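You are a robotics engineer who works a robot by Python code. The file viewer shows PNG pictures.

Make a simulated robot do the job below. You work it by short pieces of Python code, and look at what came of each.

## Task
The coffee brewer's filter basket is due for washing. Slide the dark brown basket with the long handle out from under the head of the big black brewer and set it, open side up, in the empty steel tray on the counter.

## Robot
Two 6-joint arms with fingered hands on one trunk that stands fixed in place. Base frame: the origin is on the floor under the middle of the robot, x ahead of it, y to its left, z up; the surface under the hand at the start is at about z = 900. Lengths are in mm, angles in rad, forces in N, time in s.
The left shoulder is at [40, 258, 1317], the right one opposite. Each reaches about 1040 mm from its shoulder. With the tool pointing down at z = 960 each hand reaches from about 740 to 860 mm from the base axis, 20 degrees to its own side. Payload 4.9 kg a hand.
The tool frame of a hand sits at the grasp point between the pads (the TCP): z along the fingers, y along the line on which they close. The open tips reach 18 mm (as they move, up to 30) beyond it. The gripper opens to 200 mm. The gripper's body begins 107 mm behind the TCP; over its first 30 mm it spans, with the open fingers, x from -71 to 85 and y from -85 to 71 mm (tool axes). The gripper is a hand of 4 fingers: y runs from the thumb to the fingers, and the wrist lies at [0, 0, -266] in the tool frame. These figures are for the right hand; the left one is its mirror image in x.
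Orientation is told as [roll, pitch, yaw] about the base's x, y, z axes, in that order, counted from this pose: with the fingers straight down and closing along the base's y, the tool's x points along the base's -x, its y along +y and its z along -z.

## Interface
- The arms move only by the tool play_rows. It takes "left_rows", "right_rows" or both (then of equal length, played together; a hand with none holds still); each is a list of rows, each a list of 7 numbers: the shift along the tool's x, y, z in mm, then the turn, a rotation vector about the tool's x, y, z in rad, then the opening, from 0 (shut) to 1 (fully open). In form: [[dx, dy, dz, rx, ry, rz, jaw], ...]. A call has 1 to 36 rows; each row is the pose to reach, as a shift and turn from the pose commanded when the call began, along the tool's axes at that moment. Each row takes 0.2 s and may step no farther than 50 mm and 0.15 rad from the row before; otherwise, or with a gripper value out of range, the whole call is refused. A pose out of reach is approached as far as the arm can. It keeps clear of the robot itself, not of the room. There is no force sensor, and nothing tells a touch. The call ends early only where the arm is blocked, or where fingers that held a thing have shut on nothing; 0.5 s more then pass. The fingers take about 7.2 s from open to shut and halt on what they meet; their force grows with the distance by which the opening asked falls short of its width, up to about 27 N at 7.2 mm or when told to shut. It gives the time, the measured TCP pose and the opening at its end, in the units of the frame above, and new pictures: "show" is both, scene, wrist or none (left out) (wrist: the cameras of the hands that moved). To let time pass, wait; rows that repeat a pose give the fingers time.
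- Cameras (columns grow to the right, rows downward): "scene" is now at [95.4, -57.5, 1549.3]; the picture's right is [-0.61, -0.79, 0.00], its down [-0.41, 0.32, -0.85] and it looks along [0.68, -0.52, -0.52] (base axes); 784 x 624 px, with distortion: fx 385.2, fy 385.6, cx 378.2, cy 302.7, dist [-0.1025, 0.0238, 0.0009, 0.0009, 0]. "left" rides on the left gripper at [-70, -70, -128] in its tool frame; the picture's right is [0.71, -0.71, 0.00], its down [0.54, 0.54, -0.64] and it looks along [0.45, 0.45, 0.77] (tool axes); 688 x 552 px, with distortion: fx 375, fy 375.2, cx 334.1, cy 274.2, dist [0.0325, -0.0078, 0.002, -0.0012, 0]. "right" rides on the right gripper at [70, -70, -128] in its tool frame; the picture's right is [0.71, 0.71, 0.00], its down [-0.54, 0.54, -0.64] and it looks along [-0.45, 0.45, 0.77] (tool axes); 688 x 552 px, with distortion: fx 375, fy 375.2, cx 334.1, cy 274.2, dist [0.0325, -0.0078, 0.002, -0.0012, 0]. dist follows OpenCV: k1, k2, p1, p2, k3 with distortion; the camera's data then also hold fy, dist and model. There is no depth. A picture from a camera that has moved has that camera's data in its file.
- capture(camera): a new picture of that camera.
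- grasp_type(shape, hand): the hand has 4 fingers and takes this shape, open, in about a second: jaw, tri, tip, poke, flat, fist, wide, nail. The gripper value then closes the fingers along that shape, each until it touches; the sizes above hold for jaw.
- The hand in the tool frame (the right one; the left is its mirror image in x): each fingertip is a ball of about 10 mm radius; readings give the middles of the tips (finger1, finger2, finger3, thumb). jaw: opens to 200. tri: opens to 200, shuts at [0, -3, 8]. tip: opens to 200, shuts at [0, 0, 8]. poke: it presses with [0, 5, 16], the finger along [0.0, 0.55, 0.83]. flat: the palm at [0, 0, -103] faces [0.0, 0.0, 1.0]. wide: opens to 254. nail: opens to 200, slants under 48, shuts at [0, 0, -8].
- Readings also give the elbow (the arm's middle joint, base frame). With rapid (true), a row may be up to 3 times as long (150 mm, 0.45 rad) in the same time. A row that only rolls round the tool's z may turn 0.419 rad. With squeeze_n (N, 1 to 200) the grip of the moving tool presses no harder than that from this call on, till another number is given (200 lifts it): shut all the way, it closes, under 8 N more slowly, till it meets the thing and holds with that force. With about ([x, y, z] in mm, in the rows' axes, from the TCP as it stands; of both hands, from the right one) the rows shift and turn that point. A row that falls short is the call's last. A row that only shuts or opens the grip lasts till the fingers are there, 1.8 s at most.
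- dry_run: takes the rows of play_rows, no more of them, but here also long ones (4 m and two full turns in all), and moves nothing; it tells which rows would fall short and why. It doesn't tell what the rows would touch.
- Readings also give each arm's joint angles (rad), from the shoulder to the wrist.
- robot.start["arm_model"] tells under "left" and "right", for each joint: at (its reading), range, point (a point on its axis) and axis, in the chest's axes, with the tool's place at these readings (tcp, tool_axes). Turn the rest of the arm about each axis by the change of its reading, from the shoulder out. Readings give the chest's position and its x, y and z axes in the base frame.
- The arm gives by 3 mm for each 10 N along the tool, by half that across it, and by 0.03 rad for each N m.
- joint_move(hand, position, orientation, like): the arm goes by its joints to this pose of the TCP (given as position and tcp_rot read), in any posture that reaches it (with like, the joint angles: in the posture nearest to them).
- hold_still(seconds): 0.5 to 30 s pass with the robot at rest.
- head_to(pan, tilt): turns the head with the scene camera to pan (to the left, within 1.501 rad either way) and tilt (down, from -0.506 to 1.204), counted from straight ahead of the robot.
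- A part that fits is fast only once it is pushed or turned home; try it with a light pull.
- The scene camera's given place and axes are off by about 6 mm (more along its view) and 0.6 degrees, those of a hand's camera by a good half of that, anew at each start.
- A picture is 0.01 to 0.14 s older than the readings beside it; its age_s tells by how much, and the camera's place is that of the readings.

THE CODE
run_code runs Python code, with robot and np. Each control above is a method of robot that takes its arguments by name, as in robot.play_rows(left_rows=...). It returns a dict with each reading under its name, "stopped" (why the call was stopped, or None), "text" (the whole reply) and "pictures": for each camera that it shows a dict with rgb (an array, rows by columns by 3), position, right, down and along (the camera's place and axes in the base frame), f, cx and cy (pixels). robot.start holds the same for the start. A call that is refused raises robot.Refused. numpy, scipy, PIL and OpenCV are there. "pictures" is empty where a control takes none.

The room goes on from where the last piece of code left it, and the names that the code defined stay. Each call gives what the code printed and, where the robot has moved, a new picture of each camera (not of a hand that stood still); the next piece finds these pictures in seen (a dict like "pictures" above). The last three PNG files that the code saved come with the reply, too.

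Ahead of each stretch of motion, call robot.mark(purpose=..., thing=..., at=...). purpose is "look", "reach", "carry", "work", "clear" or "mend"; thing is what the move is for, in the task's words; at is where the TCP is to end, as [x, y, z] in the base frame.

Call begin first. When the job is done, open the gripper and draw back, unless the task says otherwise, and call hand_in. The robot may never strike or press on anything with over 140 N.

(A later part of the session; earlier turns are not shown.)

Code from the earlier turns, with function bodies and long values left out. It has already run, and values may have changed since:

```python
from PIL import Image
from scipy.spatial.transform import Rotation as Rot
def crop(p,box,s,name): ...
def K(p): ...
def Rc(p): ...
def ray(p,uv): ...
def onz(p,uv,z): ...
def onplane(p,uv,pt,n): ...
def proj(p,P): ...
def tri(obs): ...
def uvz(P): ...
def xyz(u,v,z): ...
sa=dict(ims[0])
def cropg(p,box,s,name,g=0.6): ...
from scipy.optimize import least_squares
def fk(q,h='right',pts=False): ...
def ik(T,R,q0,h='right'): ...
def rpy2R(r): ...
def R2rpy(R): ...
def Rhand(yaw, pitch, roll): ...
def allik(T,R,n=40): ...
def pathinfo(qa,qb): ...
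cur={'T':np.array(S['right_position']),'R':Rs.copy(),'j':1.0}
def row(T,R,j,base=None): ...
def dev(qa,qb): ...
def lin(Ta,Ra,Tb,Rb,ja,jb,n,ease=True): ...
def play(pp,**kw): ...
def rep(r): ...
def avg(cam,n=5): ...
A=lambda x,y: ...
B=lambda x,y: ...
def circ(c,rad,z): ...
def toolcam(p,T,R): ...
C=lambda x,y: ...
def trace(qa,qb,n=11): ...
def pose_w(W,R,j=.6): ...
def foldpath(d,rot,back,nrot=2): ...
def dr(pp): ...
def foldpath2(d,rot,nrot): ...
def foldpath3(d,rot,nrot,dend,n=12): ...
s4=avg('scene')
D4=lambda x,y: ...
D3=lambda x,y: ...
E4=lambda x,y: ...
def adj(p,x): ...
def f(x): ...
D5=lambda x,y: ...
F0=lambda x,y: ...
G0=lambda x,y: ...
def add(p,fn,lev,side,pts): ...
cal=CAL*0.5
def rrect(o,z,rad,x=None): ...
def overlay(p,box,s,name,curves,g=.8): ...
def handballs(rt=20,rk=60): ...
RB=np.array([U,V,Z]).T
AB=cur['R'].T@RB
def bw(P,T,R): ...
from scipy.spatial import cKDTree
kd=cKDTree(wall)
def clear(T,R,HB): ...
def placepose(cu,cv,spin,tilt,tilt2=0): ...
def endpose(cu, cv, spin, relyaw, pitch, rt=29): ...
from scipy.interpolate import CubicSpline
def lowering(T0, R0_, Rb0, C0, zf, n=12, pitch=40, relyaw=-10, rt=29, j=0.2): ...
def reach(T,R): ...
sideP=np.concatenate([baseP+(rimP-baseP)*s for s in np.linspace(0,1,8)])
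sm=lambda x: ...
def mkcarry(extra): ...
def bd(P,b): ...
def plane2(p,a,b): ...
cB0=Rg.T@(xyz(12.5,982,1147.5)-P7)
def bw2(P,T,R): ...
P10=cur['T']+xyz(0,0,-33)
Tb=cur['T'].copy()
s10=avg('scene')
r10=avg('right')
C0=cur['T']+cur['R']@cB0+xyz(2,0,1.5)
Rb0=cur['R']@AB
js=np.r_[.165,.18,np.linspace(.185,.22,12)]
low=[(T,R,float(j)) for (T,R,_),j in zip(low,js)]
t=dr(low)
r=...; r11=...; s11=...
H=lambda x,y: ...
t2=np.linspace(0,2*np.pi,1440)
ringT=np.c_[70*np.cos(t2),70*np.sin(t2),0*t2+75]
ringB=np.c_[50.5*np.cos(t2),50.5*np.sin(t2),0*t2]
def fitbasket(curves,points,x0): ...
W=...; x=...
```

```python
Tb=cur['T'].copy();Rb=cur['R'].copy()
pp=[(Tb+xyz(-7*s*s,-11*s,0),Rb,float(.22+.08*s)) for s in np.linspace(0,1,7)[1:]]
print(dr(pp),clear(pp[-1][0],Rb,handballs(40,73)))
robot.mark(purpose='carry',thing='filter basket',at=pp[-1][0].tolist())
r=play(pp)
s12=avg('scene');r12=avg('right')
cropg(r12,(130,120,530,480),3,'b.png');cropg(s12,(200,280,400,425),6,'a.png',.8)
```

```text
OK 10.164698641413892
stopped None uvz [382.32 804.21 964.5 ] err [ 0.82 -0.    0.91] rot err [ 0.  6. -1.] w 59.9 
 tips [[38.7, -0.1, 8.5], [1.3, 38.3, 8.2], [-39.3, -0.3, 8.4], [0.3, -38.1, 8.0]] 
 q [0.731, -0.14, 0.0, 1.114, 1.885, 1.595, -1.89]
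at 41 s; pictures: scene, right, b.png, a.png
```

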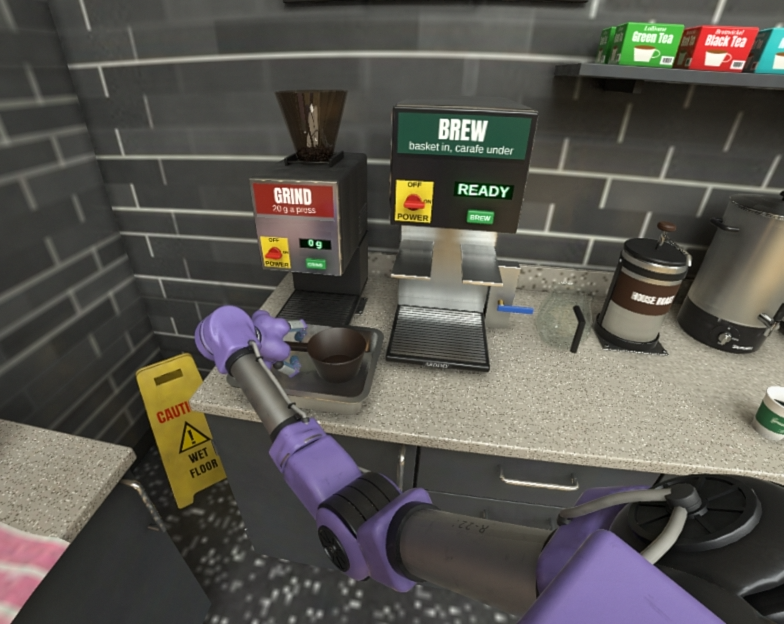

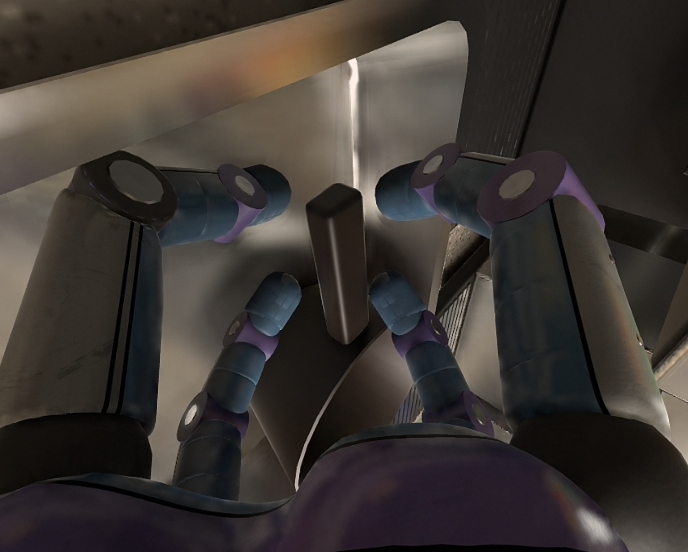

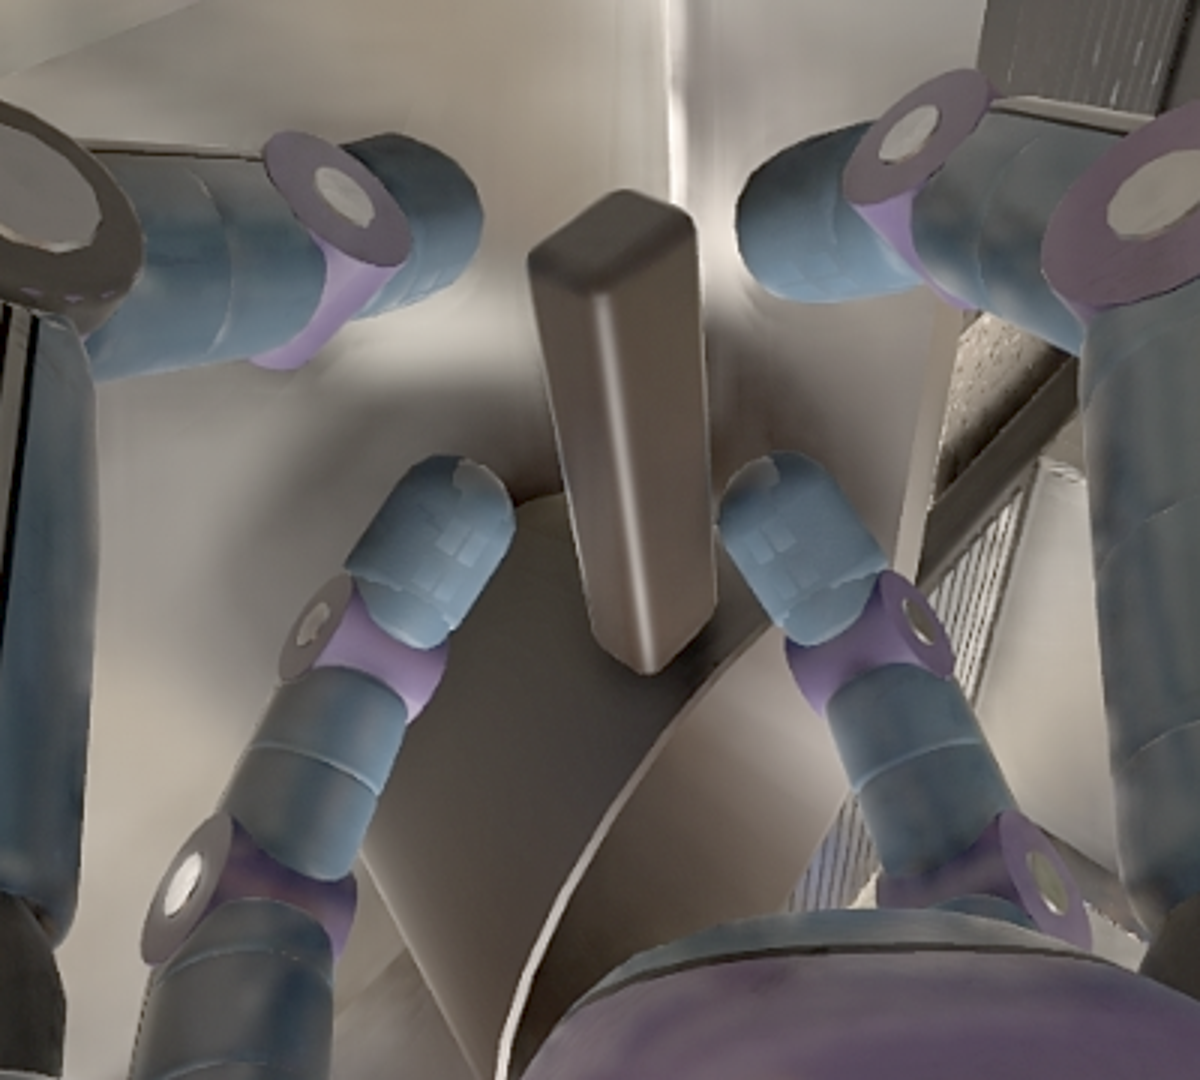

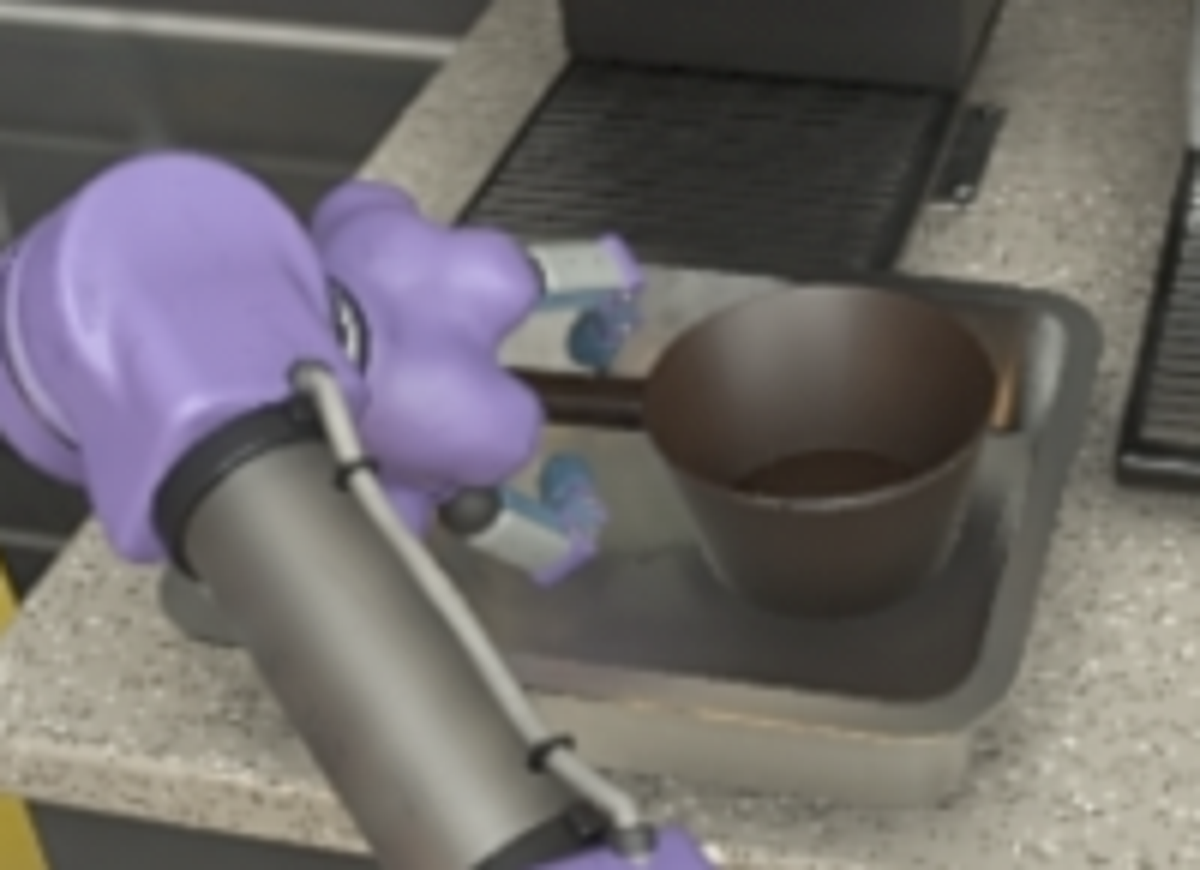

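```python
x,W=fitbasket([(s12,ringT,[H(*k) for k in [(642,405),(665,350),(740,300),(830,284),(930,308),(997,390),(975,445),(900,492),(790,510),(690,480)]]),(s12,ringB,[H(*k) for k in [(750,600),(820,617),(890,603)]]),(r12,ringT,[D5(*k) for k in [(765,628),(680,712),(590,850),(520,985)]])],
  [(r12,[158,-9,65],D5(597,295)),(r12,[158,-9,53],D5(532,258)),(r12,[158,9,65],D5(690,212)),(r12,[73,-9,65],D5(648,672))],[260,815,905,0,0,0])
Tb=cur['T'].copy();Rb=cur['R'].copy()
way=np.array([(0,0,0),(1,-10,13),(2,-21,29),(0,-30,55),(-10,-36,110),(-25,-38,175)],float)
tk=np.r_[0,np.cumsum(np.linalg.norm(np.diff(way,axis=0),axis=1))];sp=CubicSpline(tk,way,bc_type='natural')
pp=[]
for s in np.linspace(0,1,15)[1:]:
    d=sp((0.2*s+0.8*sm(s))*tk[-1]);pp.append((Tb+xyz(*d),Rb,float(.3+.3*np.clip((s-.28)/.72,0,1))))
hb=W(x,np.array([(a,b,c) for a in range(70,161,5) for b in (-10,0,10) for c in (52,66)]));kb=cKDTree(np.r_[hb,W(x,sideP)])
print([round((kb.query((R@handballs(10+100*j,73)[:,:3].T).T+T)[0]-handballs()[:,3]).min()) for T,R,j in pp],[round(clear(T,R,handballs(10+100*j,73+40*(j-.3)))) for T,R,j in pp])
t=dr(pp);print(t)
if t=='OK':
    robot.mark(purpose='clear',thing='filter basket',at=pp[-1][0].tolist())
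    r=play(pp)
    s13=avg('scene');cropg(s13,(200,280,400,425),6,'a.png',.8)
    dd=np.abs(s13['rgb'].astype(int)-s4['rgb'].astype(int)).max(2);d0=np.abs(s13['rgb'].astype(int)-sa['rgb'].astype(int)).max(2)
    Image.fromarray(np.clip(np.minimum(dd,d0)*4,0,255).astype(np.uint8)).save('b.png')
```

```text
base [262.48 822.11 899.08] up [-0.07 -0.01  1.  ] tilt 3.9 low [212.65 814.67 895.65] handle end [415.75 800.31 968.33] res [ 1.4  0.5  0.5  0.8  0.5 -0.1 -0.9 -1.   0.4  1.3  0.1  0.1  0.2  0.6
  2.8  0.4 -0.1 -0.3  0.3 -3.7 -1.3  2.6  0.2 -0.7 -1.8]
[2, 3, 4, 11, 19, 31, 45, 59, 71, 84, 95, 105, 111, 114] [10, 11, 13, 20, 31, 43, 57, 72, 87, 102, 114, 124, 130, 133]
OK
stopped None uvz [ 358.31  765.2  1139.  ] err [0.86 1.42 0.41] rot err [ 2.  5. -2.] w 119.2 
 tips [[70.1, 0.7, 8.1], [-0.1, 69.3, 8.1], [-68.8, 0.1, 8.6], [-0.3, -68.6, 7.7]] 
 q [0.815, -0.201, 0.0, 1.436, 1.653, 2.019, -2.356]
at 44 s; pictures: scene, right, a.png, b.png
```

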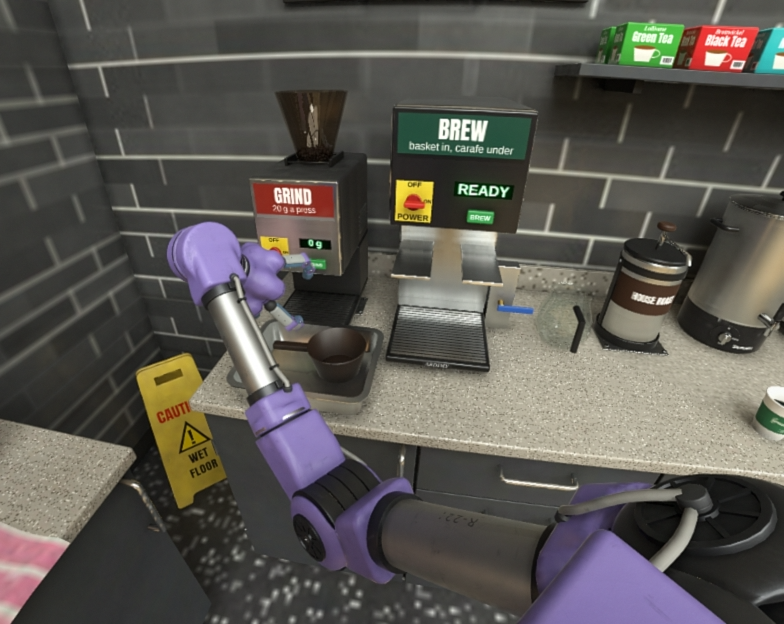

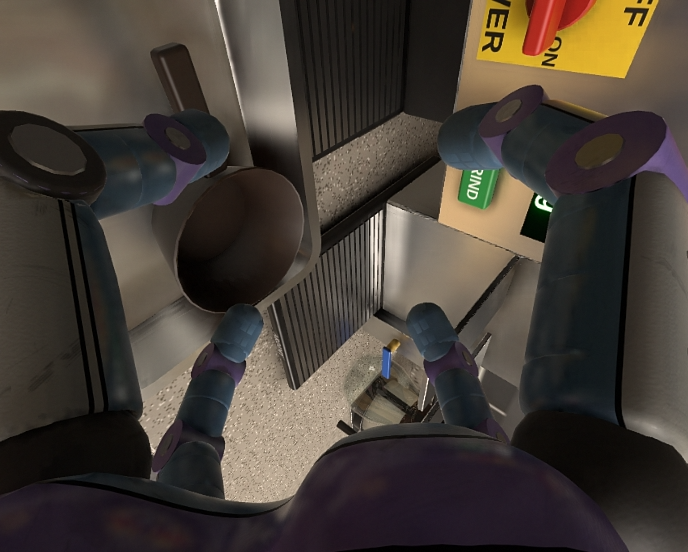

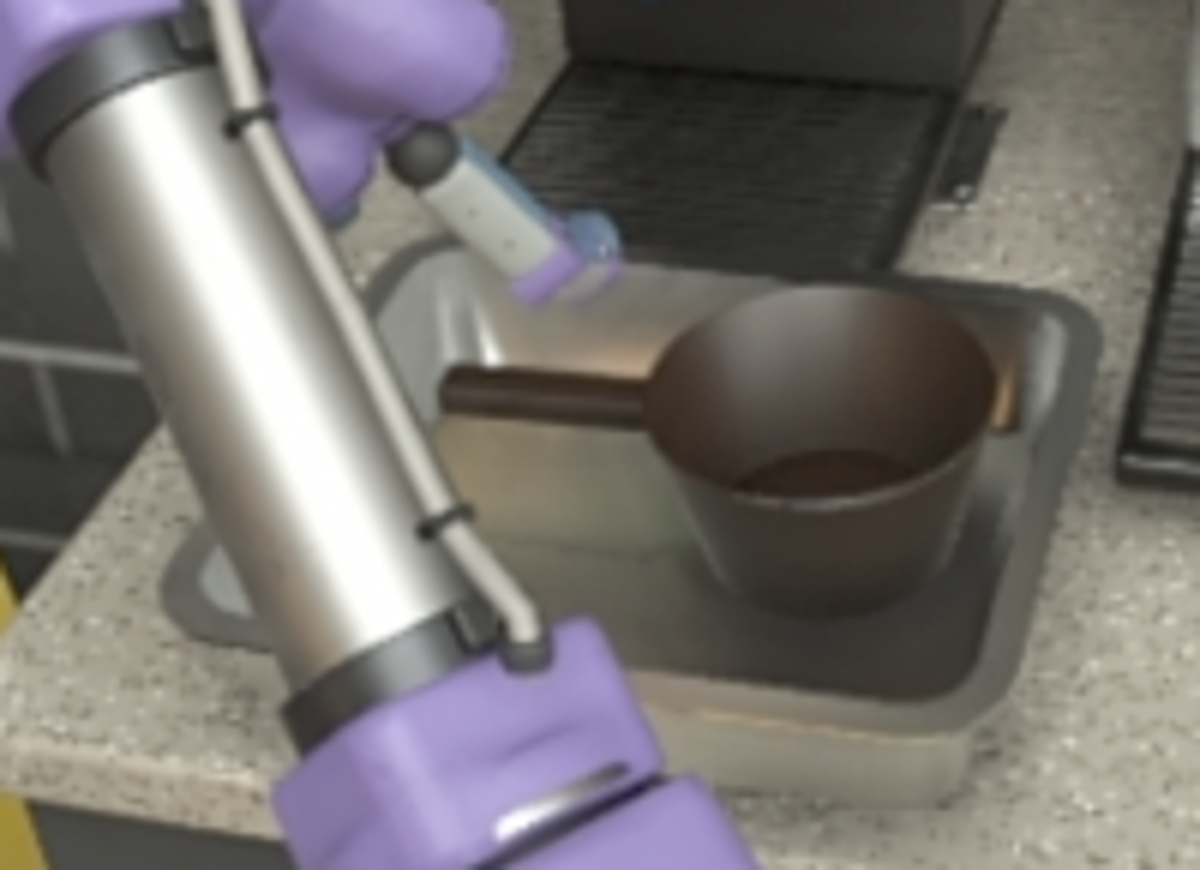

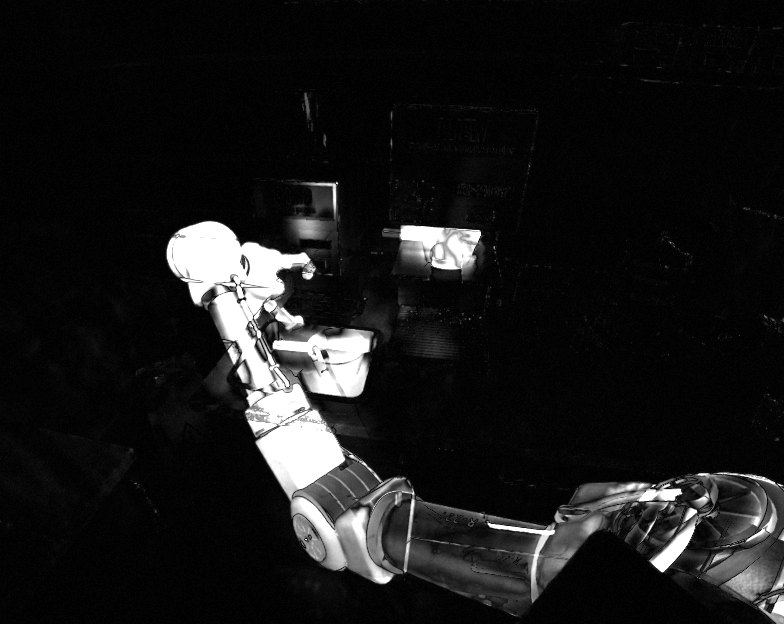

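Request:
hand_in()

```text
Handed in.
```

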